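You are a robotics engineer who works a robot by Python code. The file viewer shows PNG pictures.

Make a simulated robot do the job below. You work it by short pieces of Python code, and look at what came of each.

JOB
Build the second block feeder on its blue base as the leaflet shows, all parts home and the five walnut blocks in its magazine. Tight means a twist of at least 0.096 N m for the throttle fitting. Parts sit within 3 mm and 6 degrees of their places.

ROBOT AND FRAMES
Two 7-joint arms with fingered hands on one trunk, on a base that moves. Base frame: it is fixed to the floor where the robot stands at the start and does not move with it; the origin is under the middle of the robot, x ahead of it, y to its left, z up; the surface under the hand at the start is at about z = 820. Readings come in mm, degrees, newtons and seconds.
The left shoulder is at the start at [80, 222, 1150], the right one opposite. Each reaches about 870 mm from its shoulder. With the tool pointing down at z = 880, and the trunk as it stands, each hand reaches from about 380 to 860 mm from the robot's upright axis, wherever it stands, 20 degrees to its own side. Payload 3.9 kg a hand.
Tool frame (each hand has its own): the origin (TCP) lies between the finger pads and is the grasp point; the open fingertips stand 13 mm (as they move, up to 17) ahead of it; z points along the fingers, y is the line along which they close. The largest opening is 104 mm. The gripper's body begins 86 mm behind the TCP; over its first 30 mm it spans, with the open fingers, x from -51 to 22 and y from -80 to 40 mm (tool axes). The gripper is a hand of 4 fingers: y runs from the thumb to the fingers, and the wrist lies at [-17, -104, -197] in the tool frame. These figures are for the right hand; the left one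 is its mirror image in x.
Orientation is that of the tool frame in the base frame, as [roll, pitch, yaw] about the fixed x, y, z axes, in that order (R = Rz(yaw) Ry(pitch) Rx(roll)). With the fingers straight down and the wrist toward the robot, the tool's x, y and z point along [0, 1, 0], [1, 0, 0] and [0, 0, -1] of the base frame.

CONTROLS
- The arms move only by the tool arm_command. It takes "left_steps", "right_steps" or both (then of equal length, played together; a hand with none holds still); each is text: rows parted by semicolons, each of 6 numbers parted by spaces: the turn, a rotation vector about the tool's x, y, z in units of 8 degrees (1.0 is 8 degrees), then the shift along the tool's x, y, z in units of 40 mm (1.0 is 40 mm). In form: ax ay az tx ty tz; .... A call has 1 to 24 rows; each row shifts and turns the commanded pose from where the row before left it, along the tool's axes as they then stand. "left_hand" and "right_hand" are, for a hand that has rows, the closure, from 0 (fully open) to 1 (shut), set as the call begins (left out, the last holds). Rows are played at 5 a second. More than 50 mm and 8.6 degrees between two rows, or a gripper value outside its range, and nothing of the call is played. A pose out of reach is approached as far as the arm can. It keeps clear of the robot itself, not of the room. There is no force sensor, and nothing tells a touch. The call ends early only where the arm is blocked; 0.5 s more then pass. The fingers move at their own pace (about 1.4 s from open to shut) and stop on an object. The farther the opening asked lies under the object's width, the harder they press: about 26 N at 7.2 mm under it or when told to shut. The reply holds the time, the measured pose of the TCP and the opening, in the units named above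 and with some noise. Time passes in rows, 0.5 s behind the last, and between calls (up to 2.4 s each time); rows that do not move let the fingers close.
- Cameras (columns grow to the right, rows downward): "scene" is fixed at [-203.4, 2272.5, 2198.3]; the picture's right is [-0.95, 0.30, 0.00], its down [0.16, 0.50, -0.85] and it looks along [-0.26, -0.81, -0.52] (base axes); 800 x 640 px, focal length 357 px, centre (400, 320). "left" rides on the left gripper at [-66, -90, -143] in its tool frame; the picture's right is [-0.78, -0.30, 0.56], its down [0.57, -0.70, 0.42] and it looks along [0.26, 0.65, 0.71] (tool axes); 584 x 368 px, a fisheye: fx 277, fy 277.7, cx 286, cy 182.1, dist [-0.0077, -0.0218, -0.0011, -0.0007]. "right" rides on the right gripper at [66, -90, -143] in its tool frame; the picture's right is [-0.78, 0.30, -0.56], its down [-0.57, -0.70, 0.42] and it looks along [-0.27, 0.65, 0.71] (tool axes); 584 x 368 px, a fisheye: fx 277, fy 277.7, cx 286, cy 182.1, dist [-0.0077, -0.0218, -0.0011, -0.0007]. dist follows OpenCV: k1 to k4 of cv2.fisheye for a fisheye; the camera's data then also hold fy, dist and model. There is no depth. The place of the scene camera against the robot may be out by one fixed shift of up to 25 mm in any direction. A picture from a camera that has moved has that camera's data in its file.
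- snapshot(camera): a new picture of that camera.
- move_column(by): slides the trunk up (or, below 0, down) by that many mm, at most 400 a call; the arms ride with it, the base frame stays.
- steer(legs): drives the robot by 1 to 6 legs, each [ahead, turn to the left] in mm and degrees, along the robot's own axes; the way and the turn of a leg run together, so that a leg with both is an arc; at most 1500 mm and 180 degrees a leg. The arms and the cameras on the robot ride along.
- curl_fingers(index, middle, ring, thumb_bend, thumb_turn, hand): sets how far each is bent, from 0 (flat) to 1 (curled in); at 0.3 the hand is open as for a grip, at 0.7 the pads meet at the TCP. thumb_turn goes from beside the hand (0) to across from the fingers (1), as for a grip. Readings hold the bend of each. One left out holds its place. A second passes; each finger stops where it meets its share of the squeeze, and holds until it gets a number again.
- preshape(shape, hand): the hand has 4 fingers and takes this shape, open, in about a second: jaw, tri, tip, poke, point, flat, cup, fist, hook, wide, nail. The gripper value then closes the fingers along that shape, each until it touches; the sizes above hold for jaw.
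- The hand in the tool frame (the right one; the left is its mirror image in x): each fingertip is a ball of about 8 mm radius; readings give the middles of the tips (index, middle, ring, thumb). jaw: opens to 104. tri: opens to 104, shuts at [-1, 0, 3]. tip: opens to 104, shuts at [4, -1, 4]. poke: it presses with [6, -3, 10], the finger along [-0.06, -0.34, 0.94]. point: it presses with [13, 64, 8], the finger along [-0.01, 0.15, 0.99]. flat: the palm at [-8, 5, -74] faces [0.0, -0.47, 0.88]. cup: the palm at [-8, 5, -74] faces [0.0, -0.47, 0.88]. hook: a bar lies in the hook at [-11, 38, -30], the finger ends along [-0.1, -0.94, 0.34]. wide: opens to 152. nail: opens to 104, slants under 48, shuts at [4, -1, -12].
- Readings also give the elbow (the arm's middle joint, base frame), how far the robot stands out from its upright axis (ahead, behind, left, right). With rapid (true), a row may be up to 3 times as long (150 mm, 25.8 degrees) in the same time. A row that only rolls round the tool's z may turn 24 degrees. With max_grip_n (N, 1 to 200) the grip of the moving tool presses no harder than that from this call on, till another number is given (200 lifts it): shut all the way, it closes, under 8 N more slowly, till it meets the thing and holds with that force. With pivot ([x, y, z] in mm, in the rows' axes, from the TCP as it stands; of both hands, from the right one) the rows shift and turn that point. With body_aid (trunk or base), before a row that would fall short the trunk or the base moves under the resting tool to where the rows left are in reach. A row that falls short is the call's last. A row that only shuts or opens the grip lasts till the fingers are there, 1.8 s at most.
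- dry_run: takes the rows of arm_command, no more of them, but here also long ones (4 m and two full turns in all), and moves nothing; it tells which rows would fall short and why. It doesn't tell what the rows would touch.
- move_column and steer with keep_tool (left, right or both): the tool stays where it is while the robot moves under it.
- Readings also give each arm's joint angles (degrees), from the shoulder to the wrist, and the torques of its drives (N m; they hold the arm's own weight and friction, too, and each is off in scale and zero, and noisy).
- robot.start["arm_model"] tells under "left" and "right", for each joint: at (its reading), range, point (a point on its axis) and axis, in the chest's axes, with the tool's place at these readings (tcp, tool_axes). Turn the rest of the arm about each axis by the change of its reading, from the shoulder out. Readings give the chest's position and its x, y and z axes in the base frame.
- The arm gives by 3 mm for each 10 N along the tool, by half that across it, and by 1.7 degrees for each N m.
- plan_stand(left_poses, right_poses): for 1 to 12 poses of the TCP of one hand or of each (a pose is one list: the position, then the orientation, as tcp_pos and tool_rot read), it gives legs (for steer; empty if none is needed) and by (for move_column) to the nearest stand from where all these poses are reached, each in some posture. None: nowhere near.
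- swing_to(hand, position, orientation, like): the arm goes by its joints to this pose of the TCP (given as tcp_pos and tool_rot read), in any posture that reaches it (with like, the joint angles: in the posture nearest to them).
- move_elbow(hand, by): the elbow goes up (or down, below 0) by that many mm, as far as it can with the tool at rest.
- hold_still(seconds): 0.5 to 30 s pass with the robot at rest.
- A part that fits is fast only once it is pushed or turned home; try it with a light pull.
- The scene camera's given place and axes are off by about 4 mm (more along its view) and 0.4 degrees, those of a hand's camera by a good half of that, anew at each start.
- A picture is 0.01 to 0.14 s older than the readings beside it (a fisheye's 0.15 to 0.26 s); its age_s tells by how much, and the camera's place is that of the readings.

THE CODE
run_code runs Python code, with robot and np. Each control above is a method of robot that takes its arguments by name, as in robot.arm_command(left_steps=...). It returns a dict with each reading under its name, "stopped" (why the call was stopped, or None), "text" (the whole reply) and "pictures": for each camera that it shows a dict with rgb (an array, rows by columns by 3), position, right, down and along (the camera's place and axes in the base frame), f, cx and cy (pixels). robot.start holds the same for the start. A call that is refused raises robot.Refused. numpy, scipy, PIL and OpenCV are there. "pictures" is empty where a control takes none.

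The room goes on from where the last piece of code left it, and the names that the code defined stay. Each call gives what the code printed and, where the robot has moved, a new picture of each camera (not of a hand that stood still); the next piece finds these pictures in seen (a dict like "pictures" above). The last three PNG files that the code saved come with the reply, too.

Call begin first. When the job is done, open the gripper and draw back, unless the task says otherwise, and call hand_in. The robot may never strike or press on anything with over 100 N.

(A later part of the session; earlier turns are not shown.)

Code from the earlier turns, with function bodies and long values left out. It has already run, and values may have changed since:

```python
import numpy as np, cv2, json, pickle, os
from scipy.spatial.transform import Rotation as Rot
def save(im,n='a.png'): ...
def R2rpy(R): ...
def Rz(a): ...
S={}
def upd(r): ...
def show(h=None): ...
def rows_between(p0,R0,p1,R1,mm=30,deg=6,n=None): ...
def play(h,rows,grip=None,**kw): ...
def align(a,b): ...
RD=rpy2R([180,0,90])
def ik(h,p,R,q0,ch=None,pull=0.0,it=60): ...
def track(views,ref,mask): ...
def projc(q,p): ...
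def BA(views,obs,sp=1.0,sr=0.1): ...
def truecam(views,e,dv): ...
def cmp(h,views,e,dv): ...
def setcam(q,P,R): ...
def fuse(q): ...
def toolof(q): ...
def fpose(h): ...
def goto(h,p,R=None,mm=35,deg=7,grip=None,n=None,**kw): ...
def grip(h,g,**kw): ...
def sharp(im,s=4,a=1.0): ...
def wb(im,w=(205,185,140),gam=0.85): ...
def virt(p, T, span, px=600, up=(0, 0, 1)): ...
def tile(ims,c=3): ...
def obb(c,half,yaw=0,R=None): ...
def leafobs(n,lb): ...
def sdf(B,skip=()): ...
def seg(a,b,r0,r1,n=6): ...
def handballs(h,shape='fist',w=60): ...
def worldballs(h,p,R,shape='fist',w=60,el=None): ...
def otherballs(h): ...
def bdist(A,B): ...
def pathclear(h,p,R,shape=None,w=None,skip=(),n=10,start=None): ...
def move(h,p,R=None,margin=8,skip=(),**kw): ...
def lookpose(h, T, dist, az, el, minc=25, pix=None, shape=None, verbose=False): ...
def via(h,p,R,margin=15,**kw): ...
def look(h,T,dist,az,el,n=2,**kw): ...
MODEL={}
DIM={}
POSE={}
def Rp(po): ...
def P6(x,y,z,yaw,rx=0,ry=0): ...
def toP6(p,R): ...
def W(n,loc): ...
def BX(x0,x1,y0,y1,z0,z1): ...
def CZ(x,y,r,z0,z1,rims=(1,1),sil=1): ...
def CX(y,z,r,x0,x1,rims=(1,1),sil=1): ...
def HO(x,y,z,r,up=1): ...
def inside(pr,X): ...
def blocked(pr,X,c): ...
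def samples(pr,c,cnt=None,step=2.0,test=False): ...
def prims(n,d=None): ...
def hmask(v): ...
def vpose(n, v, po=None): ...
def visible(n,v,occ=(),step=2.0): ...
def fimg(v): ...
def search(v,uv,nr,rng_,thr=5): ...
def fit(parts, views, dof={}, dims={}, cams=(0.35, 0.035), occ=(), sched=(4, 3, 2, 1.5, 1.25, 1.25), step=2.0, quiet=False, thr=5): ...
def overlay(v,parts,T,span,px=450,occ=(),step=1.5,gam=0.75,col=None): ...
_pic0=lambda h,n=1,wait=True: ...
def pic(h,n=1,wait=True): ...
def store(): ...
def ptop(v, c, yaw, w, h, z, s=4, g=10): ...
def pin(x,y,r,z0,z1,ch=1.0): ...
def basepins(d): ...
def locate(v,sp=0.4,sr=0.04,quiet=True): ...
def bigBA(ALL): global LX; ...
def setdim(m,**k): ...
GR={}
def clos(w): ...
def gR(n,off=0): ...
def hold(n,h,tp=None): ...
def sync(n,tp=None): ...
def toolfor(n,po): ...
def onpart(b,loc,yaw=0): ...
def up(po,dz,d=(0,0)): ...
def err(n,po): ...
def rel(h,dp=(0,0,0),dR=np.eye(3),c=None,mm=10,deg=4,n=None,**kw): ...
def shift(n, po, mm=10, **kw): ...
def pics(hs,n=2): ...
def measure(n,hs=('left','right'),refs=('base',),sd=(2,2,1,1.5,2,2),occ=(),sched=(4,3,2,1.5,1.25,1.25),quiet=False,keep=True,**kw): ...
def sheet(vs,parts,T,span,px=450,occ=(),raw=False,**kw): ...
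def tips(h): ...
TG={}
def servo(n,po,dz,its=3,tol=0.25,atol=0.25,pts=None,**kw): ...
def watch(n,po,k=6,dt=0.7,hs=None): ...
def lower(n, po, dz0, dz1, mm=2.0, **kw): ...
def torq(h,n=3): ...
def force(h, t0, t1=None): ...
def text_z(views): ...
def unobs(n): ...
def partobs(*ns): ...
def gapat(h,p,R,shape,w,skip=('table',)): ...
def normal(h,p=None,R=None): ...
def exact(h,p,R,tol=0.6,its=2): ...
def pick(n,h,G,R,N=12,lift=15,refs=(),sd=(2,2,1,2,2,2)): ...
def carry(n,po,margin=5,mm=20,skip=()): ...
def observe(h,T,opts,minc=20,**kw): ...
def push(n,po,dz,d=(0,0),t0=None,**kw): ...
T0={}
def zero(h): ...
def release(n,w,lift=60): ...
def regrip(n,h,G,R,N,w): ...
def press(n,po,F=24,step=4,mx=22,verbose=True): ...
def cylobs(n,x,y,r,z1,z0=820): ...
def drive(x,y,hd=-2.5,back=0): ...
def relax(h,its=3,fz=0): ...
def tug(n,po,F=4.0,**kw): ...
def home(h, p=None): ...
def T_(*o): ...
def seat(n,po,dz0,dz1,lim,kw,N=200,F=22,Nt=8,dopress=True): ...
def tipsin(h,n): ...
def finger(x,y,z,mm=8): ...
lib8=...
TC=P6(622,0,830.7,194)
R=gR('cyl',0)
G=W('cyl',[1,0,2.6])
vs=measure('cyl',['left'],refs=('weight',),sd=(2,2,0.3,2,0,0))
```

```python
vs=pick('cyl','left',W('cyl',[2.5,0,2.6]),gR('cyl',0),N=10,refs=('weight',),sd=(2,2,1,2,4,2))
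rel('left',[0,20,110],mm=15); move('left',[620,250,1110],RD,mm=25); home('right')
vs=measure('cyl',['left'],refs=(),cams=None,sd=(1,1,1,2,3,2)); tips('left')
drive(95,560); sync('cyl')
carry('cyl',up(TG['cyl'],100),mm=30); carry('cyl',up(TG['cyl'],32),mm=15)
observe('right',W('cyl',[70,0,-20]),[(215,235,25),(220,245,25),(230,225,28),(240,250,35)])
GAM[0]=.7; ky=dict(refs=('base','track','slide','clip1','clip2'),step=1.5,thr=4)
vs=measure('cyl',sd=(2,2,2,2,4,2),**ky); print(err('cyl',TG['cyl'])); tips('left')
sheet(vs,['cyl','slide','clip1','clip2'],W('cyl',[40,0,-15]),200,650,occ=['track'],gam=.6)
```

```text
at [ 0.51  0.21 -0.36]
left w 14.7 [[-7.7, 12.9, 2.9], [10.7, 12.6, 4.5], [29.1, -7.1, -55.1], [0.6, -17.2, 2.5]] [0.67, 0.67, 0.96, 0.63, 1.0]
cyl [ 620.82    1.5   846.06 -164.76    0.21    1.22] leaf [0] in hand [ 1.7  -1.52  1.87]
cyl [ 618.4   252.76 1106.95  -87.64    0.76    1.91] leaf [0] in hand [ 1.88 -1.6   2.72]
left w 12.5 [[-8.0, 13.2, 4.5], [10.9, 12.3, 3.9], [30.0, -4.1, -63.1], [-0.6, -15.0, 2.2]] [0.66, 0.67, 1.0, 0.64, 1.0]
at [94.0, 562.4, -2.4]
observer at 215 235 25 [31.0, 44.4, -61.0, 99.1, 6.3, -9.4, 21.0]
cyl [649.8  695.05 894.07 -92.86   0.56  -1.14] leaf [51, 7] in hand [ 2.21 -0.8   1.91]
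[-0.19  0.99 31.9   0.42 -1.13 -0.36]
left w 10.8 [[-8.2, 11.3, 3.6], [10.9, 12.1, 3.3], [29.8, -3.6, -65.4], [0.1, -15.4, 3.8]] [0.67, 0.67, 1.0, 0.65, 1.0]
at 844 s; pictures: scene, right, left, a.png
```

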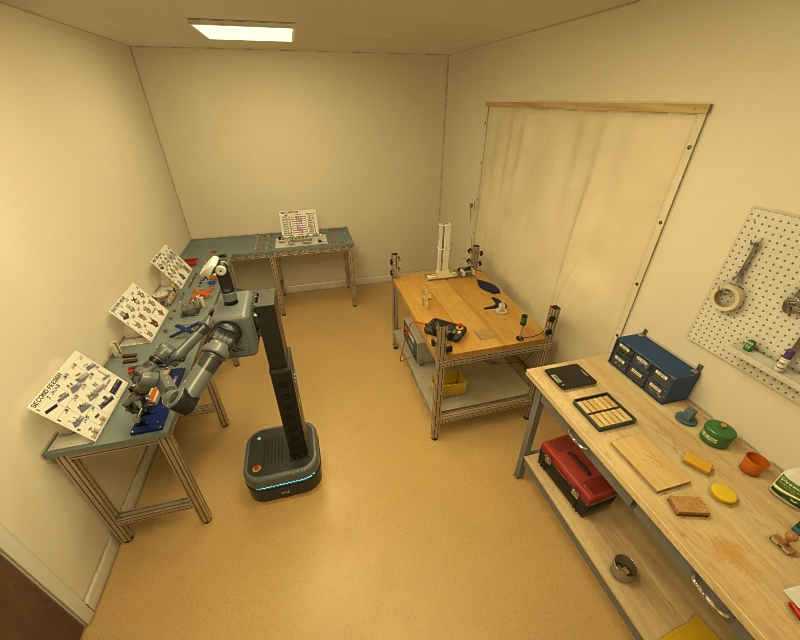

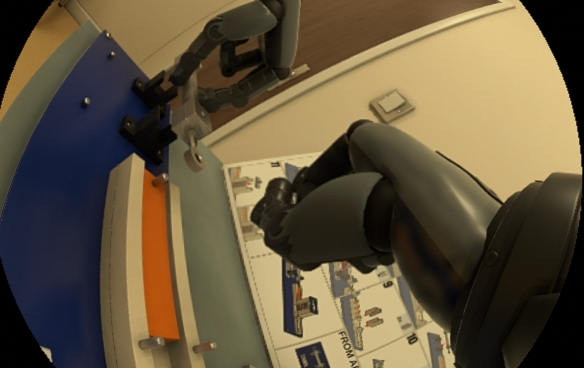

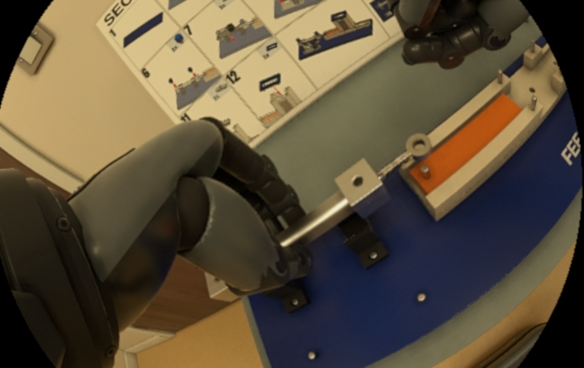

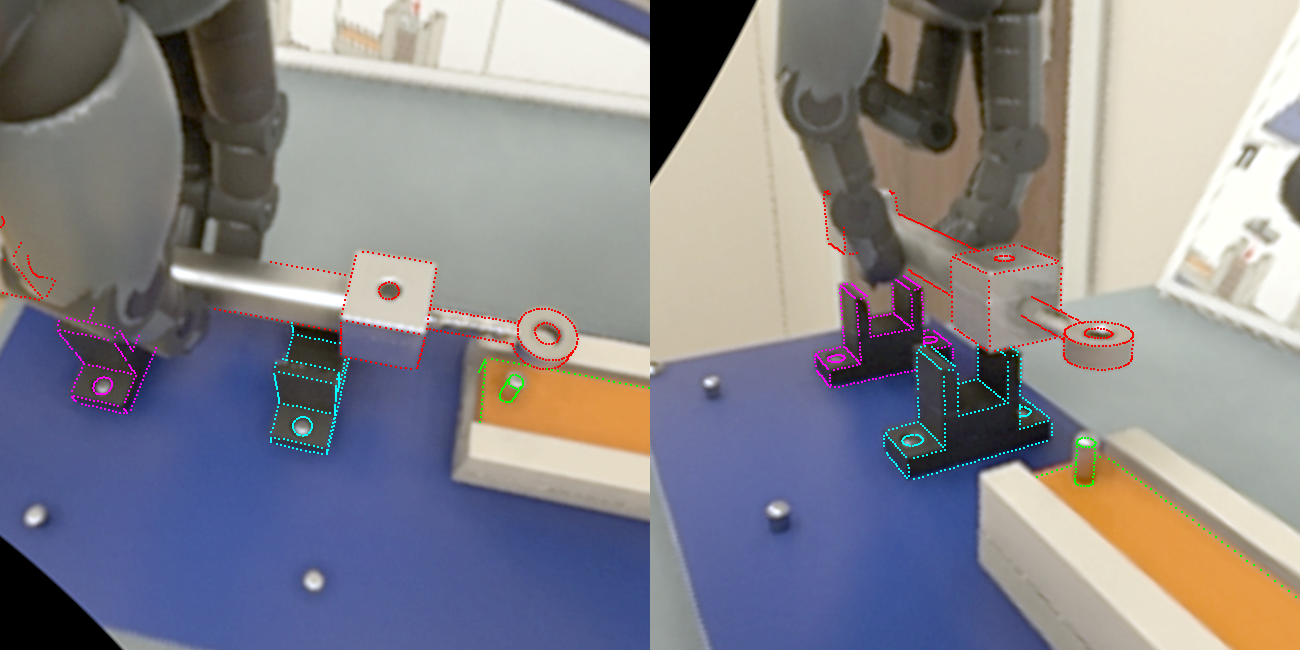

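```python
fit(['slide','base','track','clip1','clip2','cyl'],vs,dof={'slide':[.5,.5,0,.3,0,0]},step=1.5,thr=4,sched=(2,1.5,1.25),quiet=True)
print('pin in the cylinder target frame',(POSE['slide'][:3]-TG['cyl'][:3])@Rp(TG['cyl']),'clips',[(POSE[c][:3]-TG['cyl'][:3])@Rp(TG['cyl']) for c in('clip1','clip2')])
TY=TG['cyl'].copy(); TY[3]-=.25
vs=servo('cyl',TY,21.5,its=4,tol=.4,atol=.8,pts=[[-47,0,0],[100,0,0]],sd=(1,1,1,1.5,3,1.5),**ky)
T0['left']=np.array(S['left_joint torques'])
lower('cyl',TY,20.5,14); vs=push('cyl',TY,0,**ky)
sheet(vs,['cyl','slide','clip1','clip2'],W('cyl',[60,0,-10]),130,500,occ=['track'],gam=.6)
```

```text
pin in the cylinder target frame [100.94  -0.83 -16.09] clips [array([-36.48,   0.19, -25.94]), array([ 36.54,   0.27, -26.03])]
cyl err [ 0.95  0.04 21.46 -0.12 -0.05  0.87] hand [ 1.96 -0.95  2.07]
cyl err [-0.37  0.62 22.18 -0.    0.48  0.08] hand [ 1.95 -1.    1.9 ]
cyl err [-0.36 -0.47 21.02  0.04  0.    0.08] hand [ 1.98 -0.92  2.01]
cyl err [ 0.7   0.33 21.52 -0.23  0.04  0.16] hand [ 1.95 -1.06  1.95]
  0.0 [-0.69  0.06 13.64  0.18 -0.08 -0.38] hand [ 1.96 -0.93  2.03] F [ 0.5  -0.01 -0.46]
at 851 s; pictures: scene, left, a.png
```

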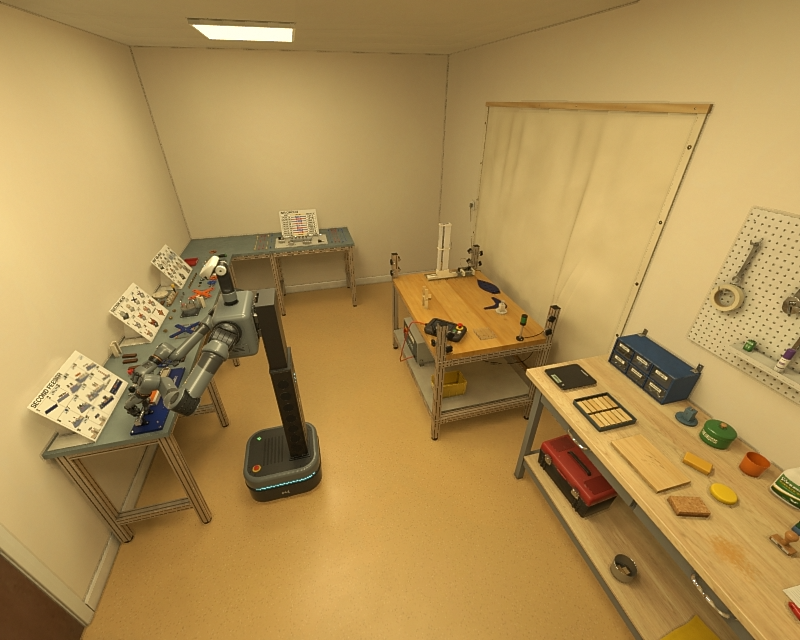

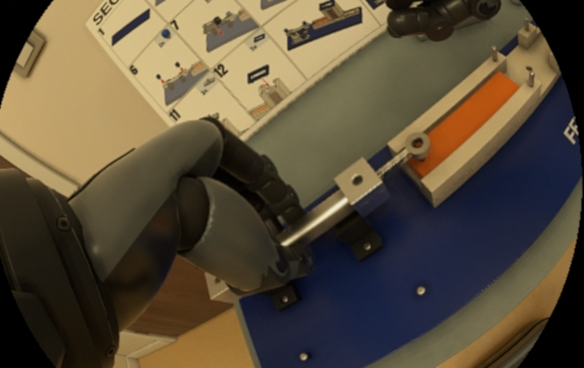

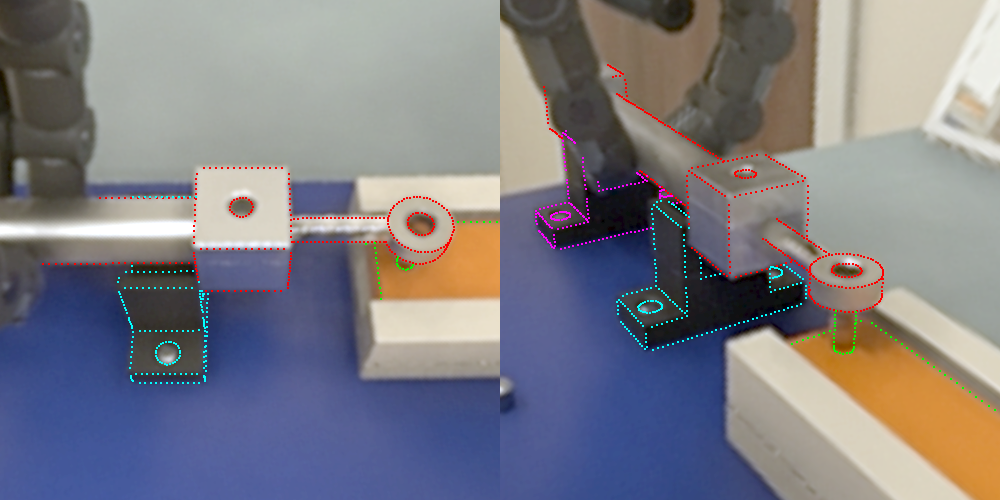

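```python
for dz,d in((4.5,(.15,0)),(4,(0,0)),(3,(0,0)),(3,(0,0))):
    vs=push('cyl',TG['cyl'],dz,d,**ky)
    if vs[0]['F'][2]>5: break
tips('left'); sheet(vs,['cyl','slide','clip1','clip2'],W('cyl',[60,0,-10]),130,500,occ=['track'],gam=.6)
```

```text
4.5 [-0.53  0.23 10.24 -2.4  -0.9  -1.47] hand [ 2.21 -0.79  1.54] F [ 0.35 -0.28 -0.26]
  4.0 [-0.45  0.01  6.37 -2.42 -0.52 -0.85] hand [ 1.96 -0.77  1.61] F [ 1.02 -0.28 -0.84]
  3.0 [-0.11  0.45  3.12 -2.25 -0.49 -0.65] hand [ 1.94 -0.76  1.6 ] F [ 0.46 -0.32 -0.67]
  3.0 [-0.16  0.04  1.05 -2.19  0.07 -0.15] hand [ 1.78 -0.79  1.29] F [ 1.17 -1.07  0.63]
left w 12.5 [[-7.2, 13.1, 4.3], [10.9, 12.1, 3.3], [29.8, -3.6, -65.4], [0.0, -13.6, 2.3]] [0.67, 0.67, 1.0, 0.64, 1.0]
at 856 s; pictures: scene, left, a.png
```

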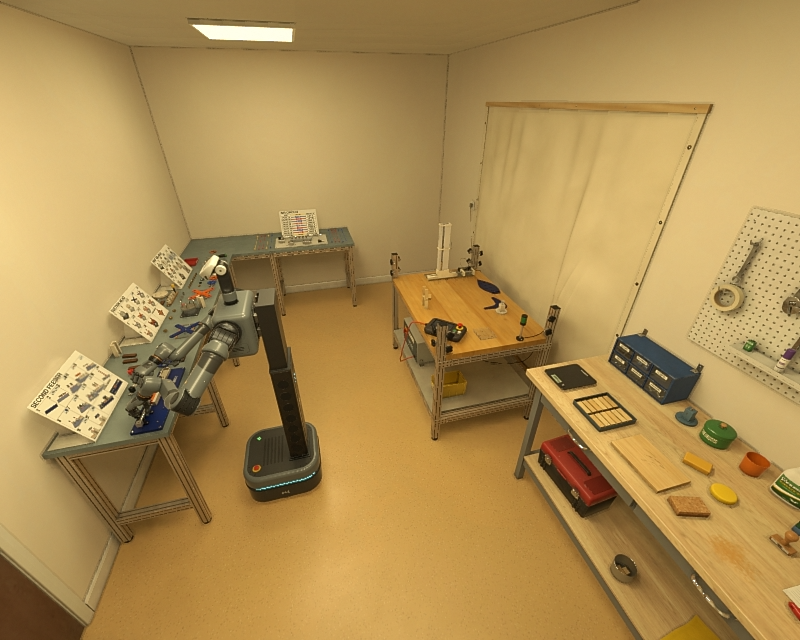

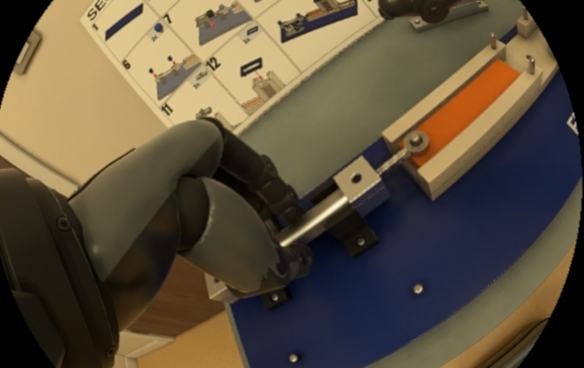

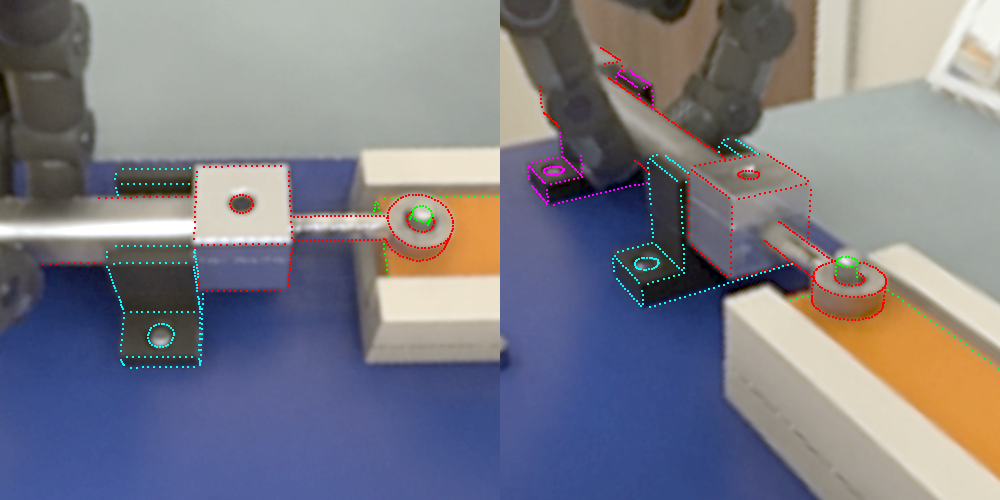

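```python
rel('left',dR=Rot.from_rotvec(Rp(TG['cyl'])[:,0]*np.radians(2.2)).as_matrix(),c=POSE['cyl'][:3])
vs=push('cyl',TG['cyl'],1.5,**ky)
grip('left',None,max_grip_n=20)
for i in range(4):
    vs=push('cyl',TG['cyl'],3.5,**ky)
    if vs[0]['F'][2]>20: break
tips('left')
```

```text
1.5 [ 0.07 -0.01  0.93 -0.33  0.13 -0.11] hand [ 2.01 -0.64  0.88] F [ 3.96 -0.58  2.42]
  3.5 [-0.12  0.33  1.42  0.49  0.17 -0.09] hand [ 2.19 -0.6  -0.02] F [0.92 1.1  8.97]
  3.5 [-0.12  0.28  1.41  0.25  0.2  -0.  ] hand [ 2.34 -0.87 -0.88] F [-0.3   2.69 15.09]
  3.5 [ -1.54  -0.2  -13.45   0.19   0.32  -0.58] hand [3.69 0.13 1.47] F [-1.07 -0.3  -4.87]
  3.5 [ -0.87   1.37 -14.63   6.07   0.77  -1.83] hand [3.38 0.81 1.88] F [ 0.48 -0.07  0.42]
left w 1.2 [[-7.2, 5.3, 2.5], [10.8, 0.1, 1.5], [29.7, -4.0, -65.0], [-0.3, -5.9, 1.2]] [0.71, 0.73, 1.0, 0.69, 1.0]
at 864 s; pictures: scene, left
```

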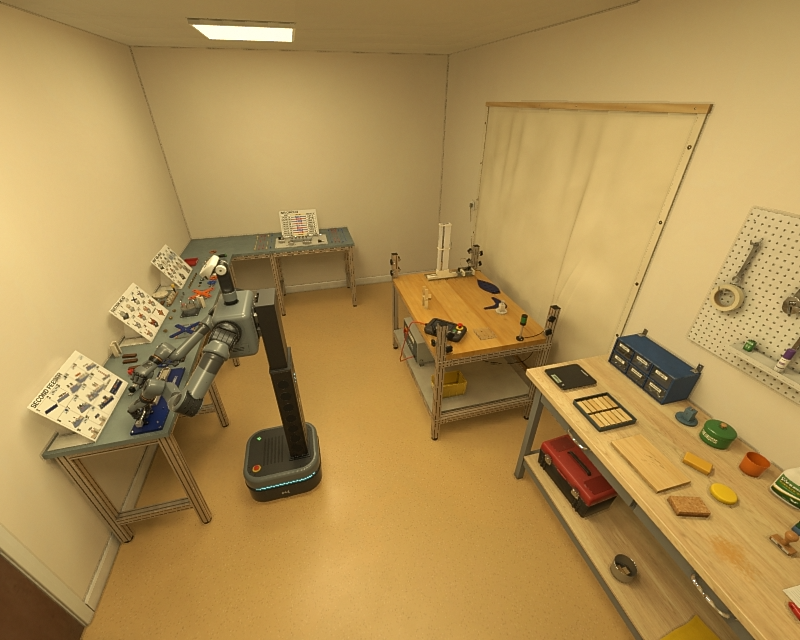

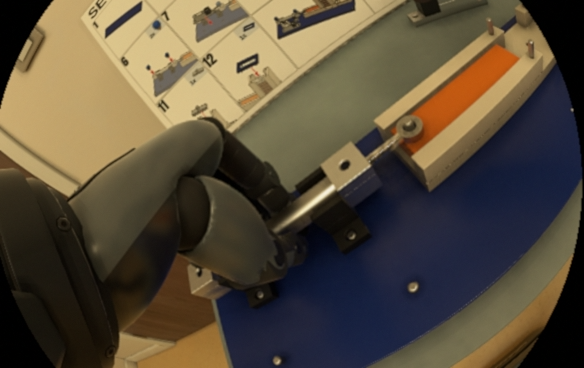

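```python
del GR['cyl']; POSE['cyl']=up(TG['cyl'],1)
grip('left',clos(36)); upd(robot.hold_still(seconds=1)); tips('left'); rel('left',[0,0,65],mm=8)
vs=measure('cyl',sd=(1,1,2,1,3,1),**ky); print(err('cyl',TG['cyl']))
for n in('clip1','clip2','slide'):
    p0=POSE[n].copy(); fit([n,'base','track'],vs,dof={n:[1,1,1,1,1,1]},occ=['cyl','clip1','clip2'],cams=None,step=1.5,thr=4,quiet=True); print(n,err(n,p0)); POSE[n]=p0 if n!='slide' else POSE[n]
sheet(vs,['cyl','slide','clip1','clip2'],W('cyl',[25,0,-5]),190,650,occ=['track'],gam=.6)
```

```text
left w 34.5 [[-8.5, 24.9, 4.2], [11.3, 24.9, 4.1], [29.8, -6.6, -54.4], [-0.2, -27.6, 3.0]] [0.56, 0.57, 0.95, 0.57, 1.0]
cyl [649.27 694.99 863.4  -92.59   0.68   0.06] leaf [56, 10]
[-0.11  0.39  1.22  0.54  0.07 -0.1 ]
clip1 [ 0.25 -0.13  0.04 -0.35 -0.11 -0.11]
clip2 [-0.07  0.07  0.3   0.83 -0.51 -0.1 ]
slide [ 0.06  0.01  0.78  0.21  0.29 -0.17]
at 870 s; pictures: scene, left, a.png
```

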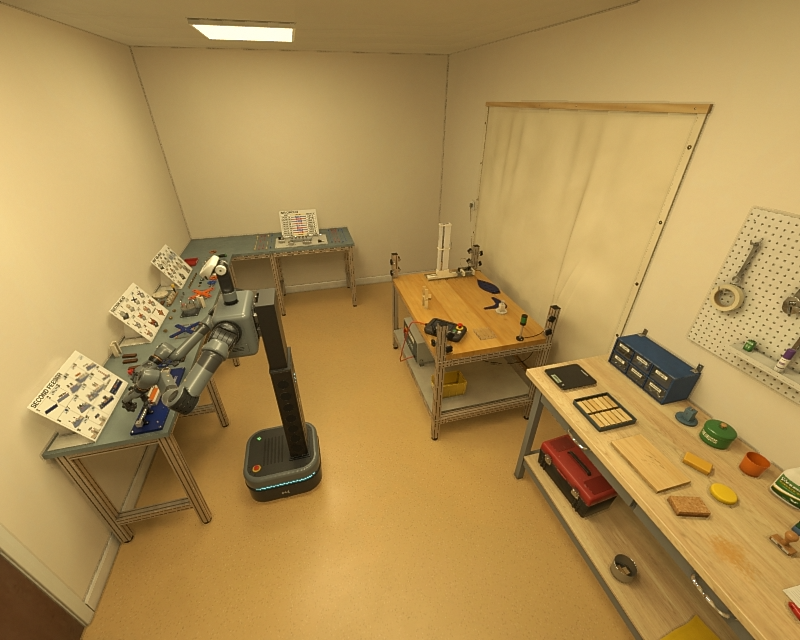

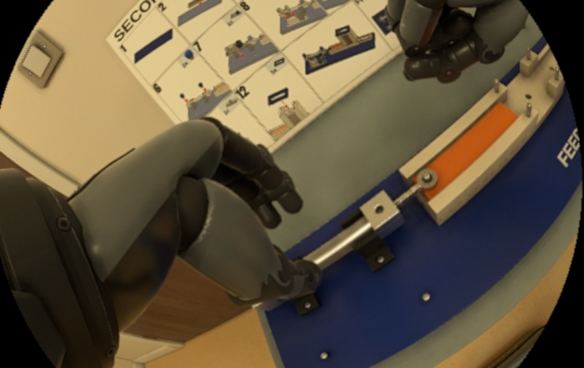

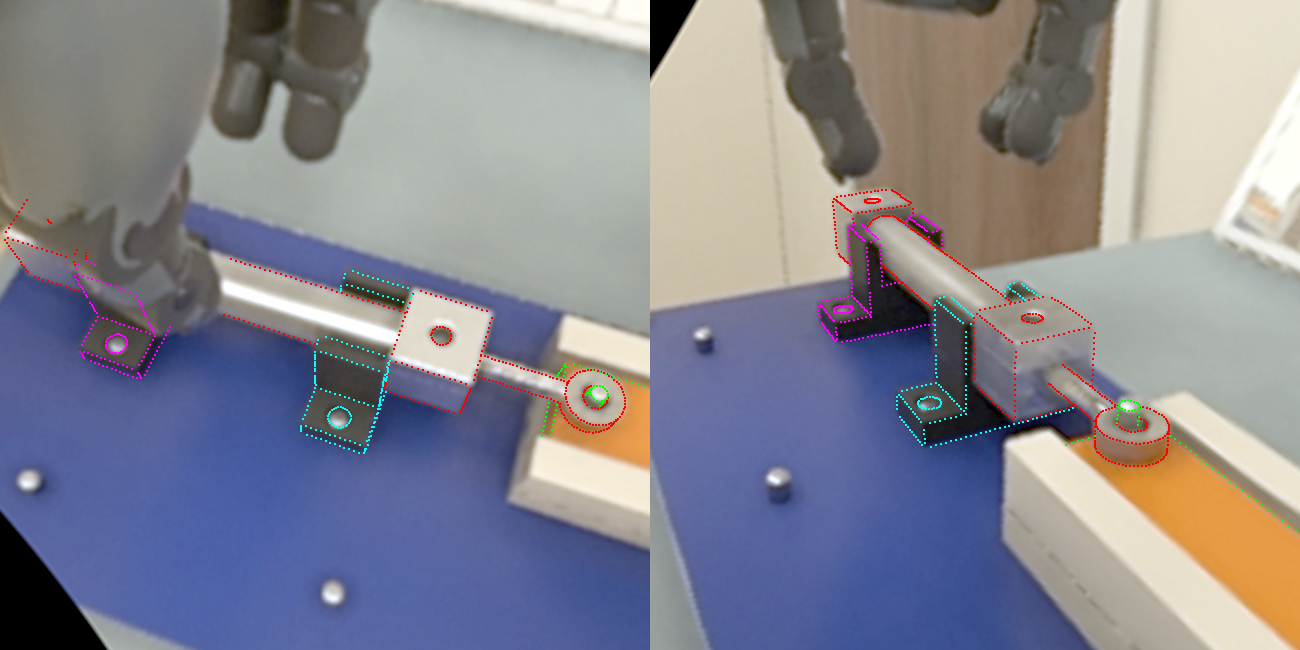

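```python
TG['cyl']=POSE['cyl'].copy(); R=gR('cyl')
grip('left',1.0,max_grip_n=20); upd(robot.hold_still(seconds=1)); tips('left')
goto('left',W('cyl',[2,0,8+12+6]),R,mm=10); zero('left')
for i in range(9):
    rel('left',[0,0,-3.5],mm=2); f=force('left',T0['left']); print(f,fpose('left')[0][2].round(1))
    if f[2]>24: break
vs=measure('cyl',sd=(1,1,2,1,3,1),quiet=True,**ky); print('under load',err('cyl',TG['cyl'])); tips('left')
goto('left',fpose('left')[0]+[0,0,0],R,n=1) if False else None
rel('left',[0,0,3.5*(i+1)+8],mm=4)
regrip('cyl','left',W('cyl',[2,0,2.6]),R,8,34); tug('cyl',TG['cyl'],F=4.5,**ky)
release('cyl',36,70); vs=measure('cyl',sd=(1,1,2,1,3,1),**ky); print(err('cyl',TG['cyl'])); partobs('cyl','slide'); store()
```

```text
left w 0.0 [[-7.7, 6.0, 4.0], [11.8, 1.5, 3.7], [29.5, -6.2, -61.3], [-0.7, -3.2, 2.8]] [0.7, 0.71, 1.0, 0.7, 1.0]
[ 0.27 -0.11  0.01] 885.7
[-0.61  0.43  2.64] 882.8
[0.16 0.48 5.46] 882.3
[ 0.24  1.16 10.5 ] 882.3
[-3.4   3.28 19.88] 882.8
[-4.34  4.21 24.66] 882.5
under load [-0.01 -0.04  0.17 -0.28  0.08 -0.01]
left w 0.0 [[-6.6, 6.1, 3.8], [10.6, 0.9, 1.5], [29.8, -6.1, -58.2], [0.0, -3.5, 2.8]] [0.7, 0.72, 0.98, 0.7, 1.0]
tug 3.0 mm: before [-0.04 -0.01  0.25  0.03  0.09 -0.05] [-0.07 -0.06  0.05] 
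     after  [-0.04 -0.01  0.25 -0.05  0.08 -0.05] [-1.52 -0.2  -5.32] part rose 0.0
cyl [649.18 694.82 863.49 -92.63   0.93  -0.02] leaf [62, 11]
[ 0.18 -0.09  0.1   0.26 -0.09 -0.03]
at 897 s; pictures: scene, left
```

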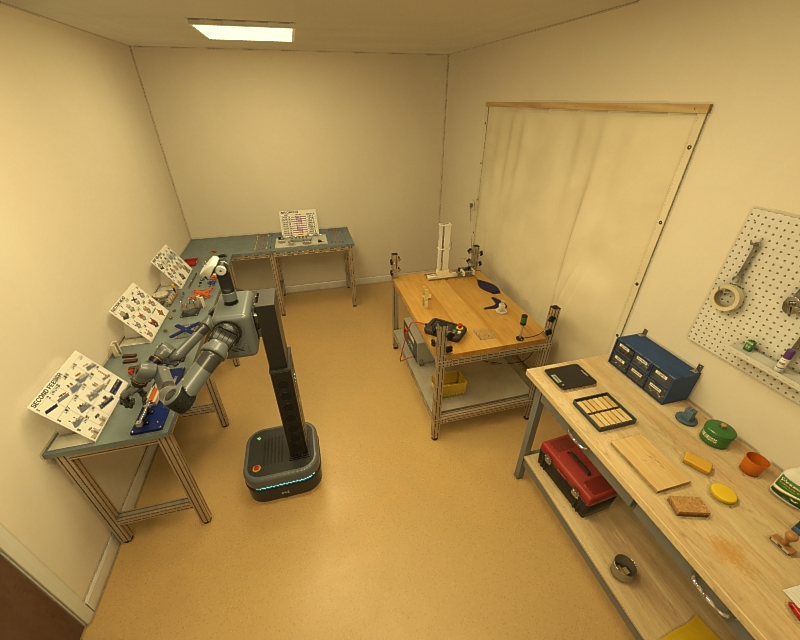

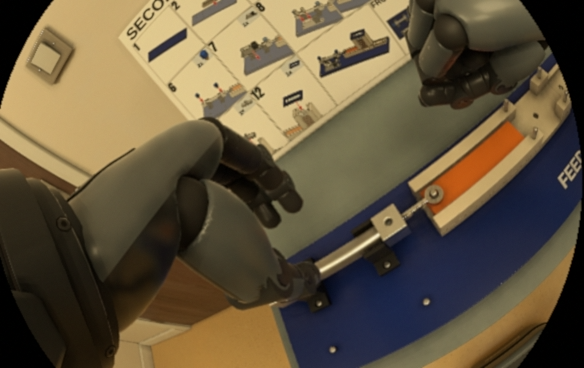

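```python
move('left',[640,760,1020],RD); home('right'); home('left'); upd(robot.preshape(shape='fist',hand='left'))
drive(120,630,back=50); GAM[0]=.8
PORT={'fit1':W('cyl',[DIM['cyl']['p'],0,DIM['cyl']['ct']]),'fit2':W('cyl',[-DIM['cyl']['p'],0,DIM['cyl']['ct']])}
for n,P in PORT.items():
    q=S['right_joint angles']; o=[]
    for yw in range(-60,150,20):
        q,e,m,el=ik('right',P+[0,0,20],Rz(yw)@RD,q,pull=.3); o.append((yw,round(e),round(m)))
    print(n,P,o)
upd(robot.preshape(shape='tri',hand='right')); grip('right',clos(32),max_grip_n=8)
R=Rz(-2.5)@RD; FC=np.array([-1.2,0,3.5]); G=W('fit1',[0,0,-6])-R@FC; print(gapat('right',G,R,'tri',32,('fit1','table')))
print(via('right',G+[0,0,55],R) is not None)
vs=measure('fit1',['right'],refs=('rack','frame','sil1'),sd=(1,1,0,0,0,0))
sheet(vs,['fit1','rack','sil1'],W('fit1',[0,0,0]),120,500)
```

```text
at [117.0, 633.4, -2.5]
fit1 [646.35 636.99 874.06] [(-60, 0, 4), (-40, 0, 15), (-20, 0, 25), (0, 0, 38), (20, 0, 36), (40, 0, 36), (60, 0, 39), (80, 0, 45), (100, 0, 53), (120, 0, 40), (140, 0, 29)]
fit2 [651.66 752.67 874.02] [(-60, 0, 12), (-40, 0, 20), (-20, 0, 27), (0, 0, 37), (20, 0, 42), (40, 0, 45), (60, 0, 47), (80, 0, 45), (100, 0, 39), (120, 0, 30), (140, 1, 10)]
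(10.7, 'rack#0')
True
fit1 [732.49 201.99 856.4    0.     0.     0.  ] leaf [21]
at 917 s; pictures: scene, right, left, a.png
```

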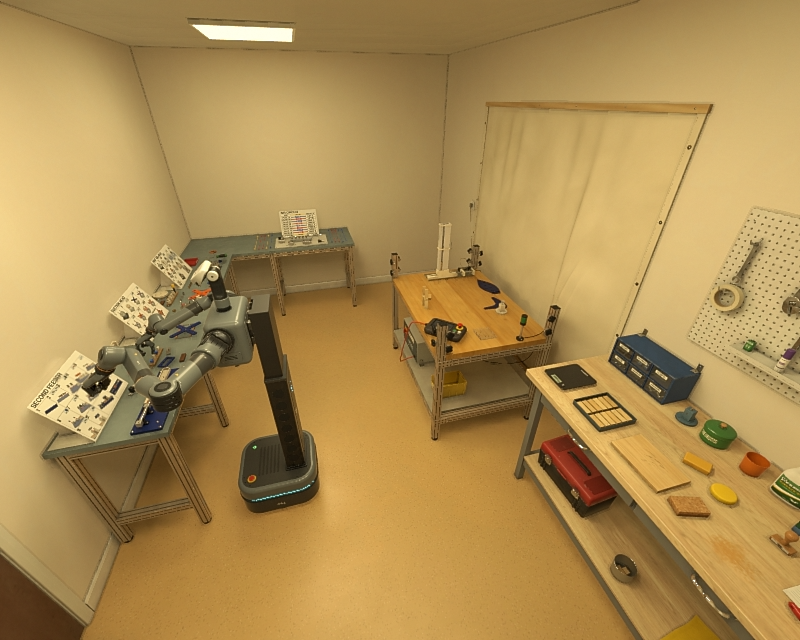

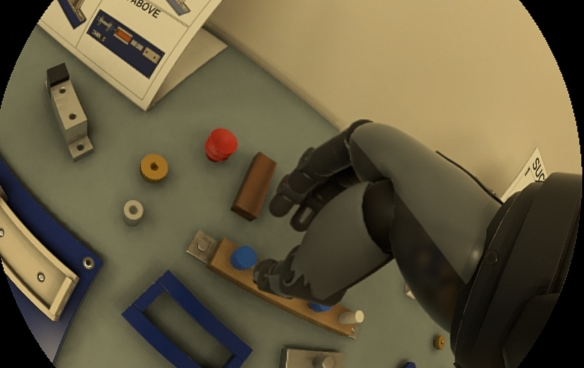

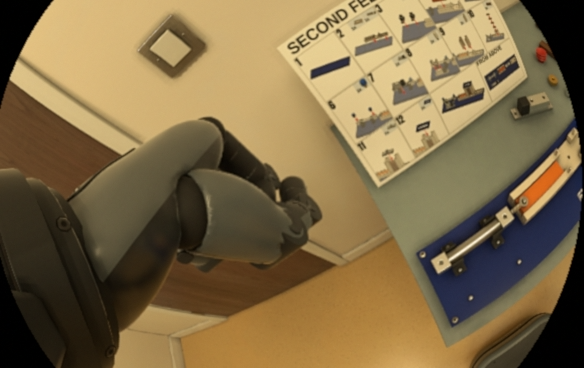

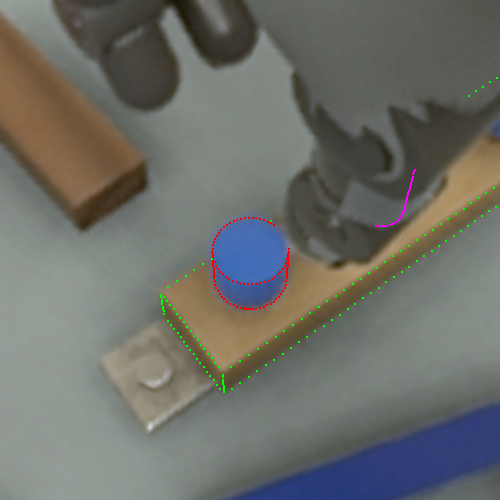

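```python
def pickround(n,h,G,R,N=8):
    goto(h,G+[0,0,18],R,mm=15); exact(h,G+[0,0,18],R,.5,3); goto(h,G,R,mm=6); print('at',fpose(h)[0]-G); zero(h)
    grip(h,1.0,max_grip_n=N); upd(robot.hold_still(seconds=1)); tips(h); hold(n,h); unobs(n)
    for i in range(4):
        rel(h,[0,0,3],mm=1.5); f=force(h,T0[h]); print(f,end=' ')
        if f[2]<-9: print('held down'); return False
    rel(h,[0,0,25],mm=8); sync(n); return True
assert pickround('fit1','right',W('fit1',[0,0,-6])-R@FC,R)
rel('right',[0,0,40],mm=15); move('right',PORT['fit1']+[0,-60,90],Rz(40)@RD,mm=30); move('right',PORT['fit1']+[0,0,45],Rz(95)@RD,mm=20); sync('fit1')
observe('left',PORT['fit1']+[0,0,15],[(220,150,12),(220,140,15),(230,160,15),(230,135,20),(240,125,25)],minc=25)
vs=pics(['left','right'],3); sync('fit1',toolof(vs[1])); tips('right')
sheet(vs,['fit1','cyl'],W('fit1',[0,0,-18]),70,500,raw=True)
```

```text
at [-0.11  0.58 -0.03]
right w 12.7 [[7.3, 14.1, 3.8], [-10.6, 14.3, 3.9], [-30.1, -6.4, -63.5], [-0.2, -13.2, 2.4]] [0.66, 0.65, 1.0, 0.66, 1.0]
[ 1.54 -0.19 -1.55] [0.15 0.24 0.12] [-0.16  0.25  0.29] [ 0.14 -0.09 -0.06] observer at 220 150 12 [-6.4, 49.0, -38.7, 103.6, -86.6, -21.5, 130.5]
right w 10.3 [[7.3, 14.1, 3.8], [-10.6, 14.3, 3.9], [-30.5, -4.0, -65.3], [-0.1, -13.9, 3.4]] [0.65, 0.66, 1.0, 0.67, 1.0]
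at 938 s; pictures: scene, right, left, a.png
```

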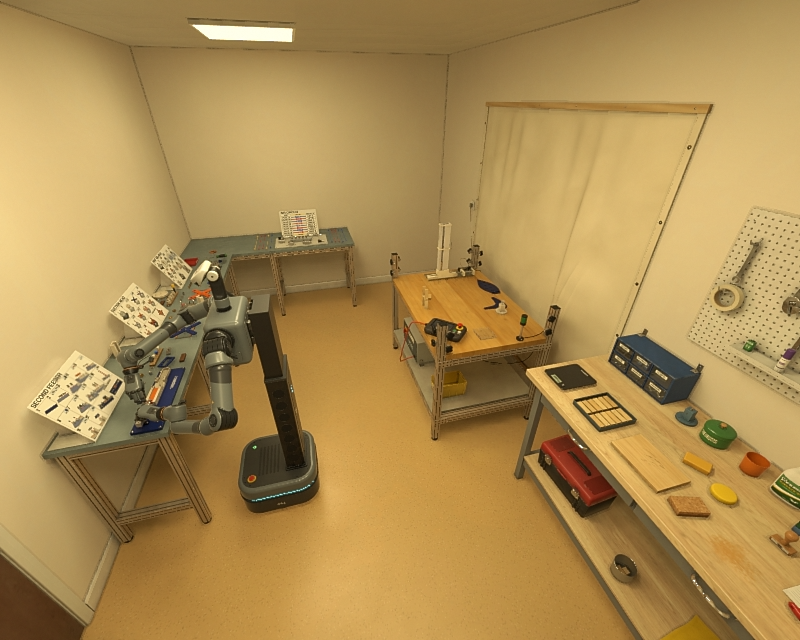

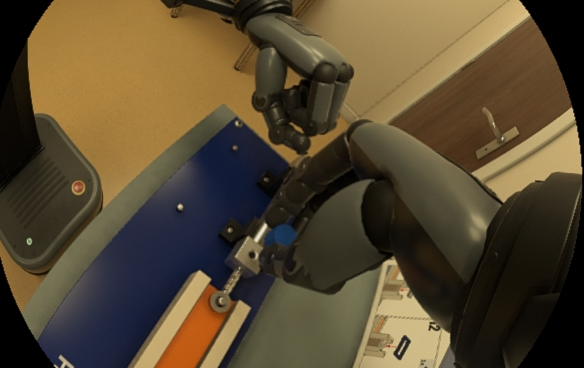

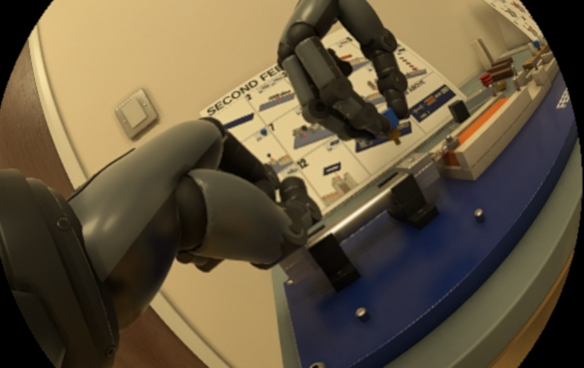

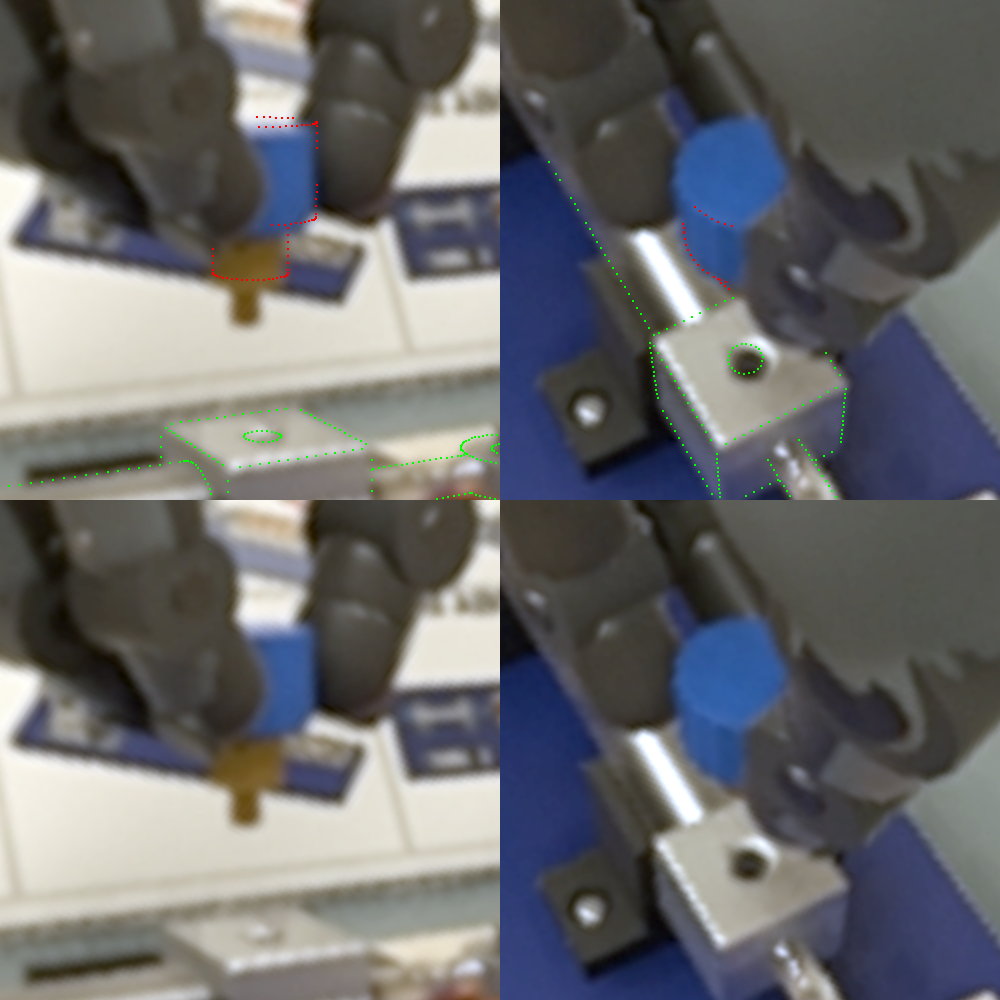

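```python
MODEL['fit']=lambda d:[CZ(0,0,d.r,-d.h,0),CZ(0,0,d.r2,-d.h2,-d.h,rims=(.4,0),sil=.4),CZ(0,0,d.r3,-d.h3,-d.h2,rims=(1,0),sil=2)]
DIM['fit'].update(r3=2.1,h3=27.2)
lib8=lib8.replace("    u,w=np.meshgrid(np.arange(584),np.arange(368)); m[np.hypot","""    if UNMASK[0]:
        f=wb(v['rgb'],gam=1).astype(int); c=((f.max(2)-f.min(2))>60)&(f.max(2)>85) if UNMASK[0]=='blue' else f.min(2)>118
        z=np.zeros_like(m); cv2.circle(z,tuple(np.round(uv[[0,3]].mean(0)).astype(int).tolist()),38,1,-1); m[(cv2.dilate((c&(z>0)).astype(np.uint8),np.ones((3,3)))>0)]=0
    u,w=np.meshgrid(np.arange(584),np.arange(368)); m[np.hypot""").replace("I3=np.eye(3);","I3=np.eye(3); UNMASK=globals().get('UNMASK',[None]);")
open('lib8.py','w').write(lib8); exec(lib8); UNMASK[0]='blue'
kf=dict(refs=('cyl','base','clip2','clip1','track'),step=1.2,thr=4)
def turn(h,deg,c,step=8,dz=0,**kw): return rel(h,[0,0,dz],Rz(deg),c,deg=step,n=int(np.ceil(abs(deg)/step)),**kw) if abs(deg)<1e-9 else play(h,turnrows(h,deg,c,step,dz),**kw)
def turnrows(h,deg,c,step,dz=0):
    p,R=fpose(h); n=int(np.ceil(abs(deg)/step)); rows=[]; c=np.asarray(c,float)
    for i in range(n):
        p1=c+Rz(deg/n)@(p-c)+[0,0,dz/n]; R1=Rz(deg/n)@R; rows+=rows_between(p,R,p1,R1,n=1); p,R=p1,R1
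    return rows
def inhand(n): h,a,B=GR[n]; return np.r_[a,a+B@[0,0,-27]]
out=[]
for a in(0,-45,-45,90):
    if a: turn('right',a,PORT['fit1'])
    vs=measure('fit1',sd=(1.5,1.5,1.5,0,3,3),quiet=True,**kf); print(round(R2rpy(RD.T@fpose('right')[1])[2]),POSE['fit1'],'top, tip in hand',inhand('fit1')); out+=[overlay(v,['fit1','cyl'],W('fit1',[0,0,-18]),60,330) for v in vs]
save(tile(out[0::2]+out[1::2],4))
```

```text
-95 [647.05 639.39 918.33  97.43  -1.43   0.32] top, tip in hand [-1.09  1.14 -2.28 -1.9   1.04 24.71]
-50 [648.77 638.36 918.43  52.32  -0.7    1.24] top, tip in hand [-1.31  1.3  -1.91 -1.64  0.72 25.08]
-5 [648.26 636.41 918.39   7.57  -2.02  -1.37] top, tip in hand [-1.22  0.98 -1.83 -2.17  1.83 25.14]
-95 [645.58 638.99 918.66  97.37  -0.2   -0.68] top, tip in hand [-1.34  0.37 -2.41 -1.37  0.95 24.59]
at 946 s; pictures: scene, a.png
```

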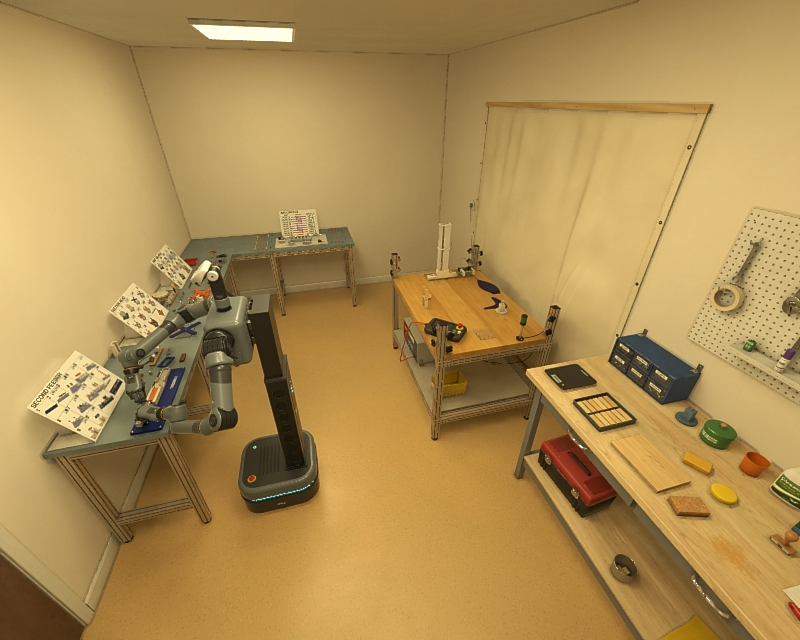

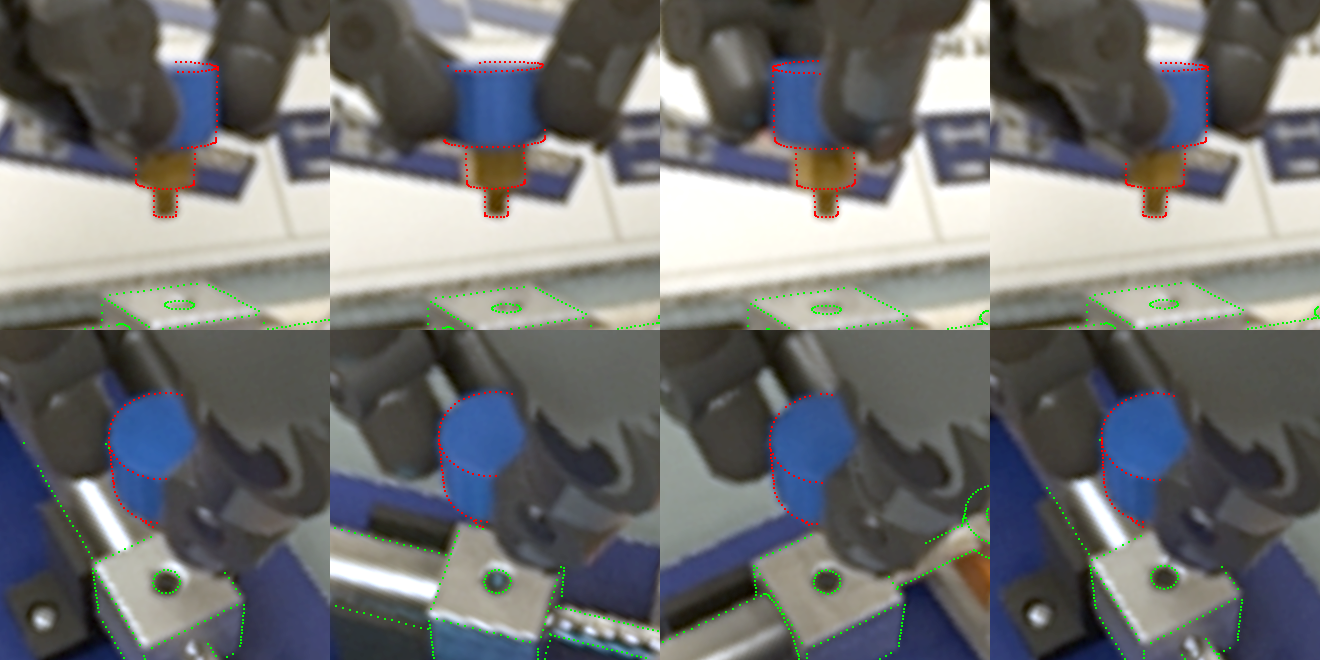

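```python
def ferr(n,tipz=27.2):
    t=W(n,[0,0,-tipz]); a=Rp(POSE[n])[:,2]; return np.r_[t-PORT[n],np.degrees(a[:2])]
def fshift(n,h_,tipz=27.2,level=.7,mm=4):
    t=W(n,[0,0,-tipz]); a=Rp(POSE[n])[:,2]; dR=Rot.from_rotvec(Rot.from_matrix(align(a,AX[n])).as_rotvec()*level).as_matrix()
    rel(GR[n][0],PORT[n]+[0,0,h_]-t,dR,t,mm=mm)
AX={n:np.array([0,0,1.]) for n in('fit1','fit2','sil1','sil2')}
def fmeas(n,k=None,**kw): return measure(n,sd=(1.2,1.2,2,0,2,2),quiet=True,**(k or kf),**kw)
for hh in(5,2,2):
    fshift('fit1',hh); vs=fmeas('fit1'); e=ferr('fit1'); print(e)
    if hh==2 and np.abs(e[:2]).max()<.45: break
T0['right']=np.array(S['right_joint torques'])
for dz in(3.5,1.5,1.5,1.5):
    rel('right',np.r_[-e[:2]*(.6 if dz>3 else 0),-dz],mm=1.5); vs=fmeas('fit1'); e=ferr('fit1'); f=force('right',T0['right']); print(e,f,inhand('fit1'))
    if f[2]>2.5: break
sheet(vs,['fit1','cyl'],W('fit1',[0,0,-18]),60,400,raw=True)
```

```text
[ 0.68  0.11  5.49 -0.86  0.32]
[-0.1  -0.53  1.62 -1.2   0.56]
[ 0.36  0.41  2.53 -0.68 -0.65]
[ 0.37 -0.3  -1.38 -1.58  0.13] [-0.17 -0.57  0.15] [-1.02  0.63 -2.58 -2.36  0.5  24.39]
[ 0.47 -0.4  -1.42 -1.8   0.48] [-0.21 -0.42  2.64] [-0.97  0.67 -2.86 -2.4   0.37 24.1 ]
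at 953 s; pictures: scene, right, a.png
```

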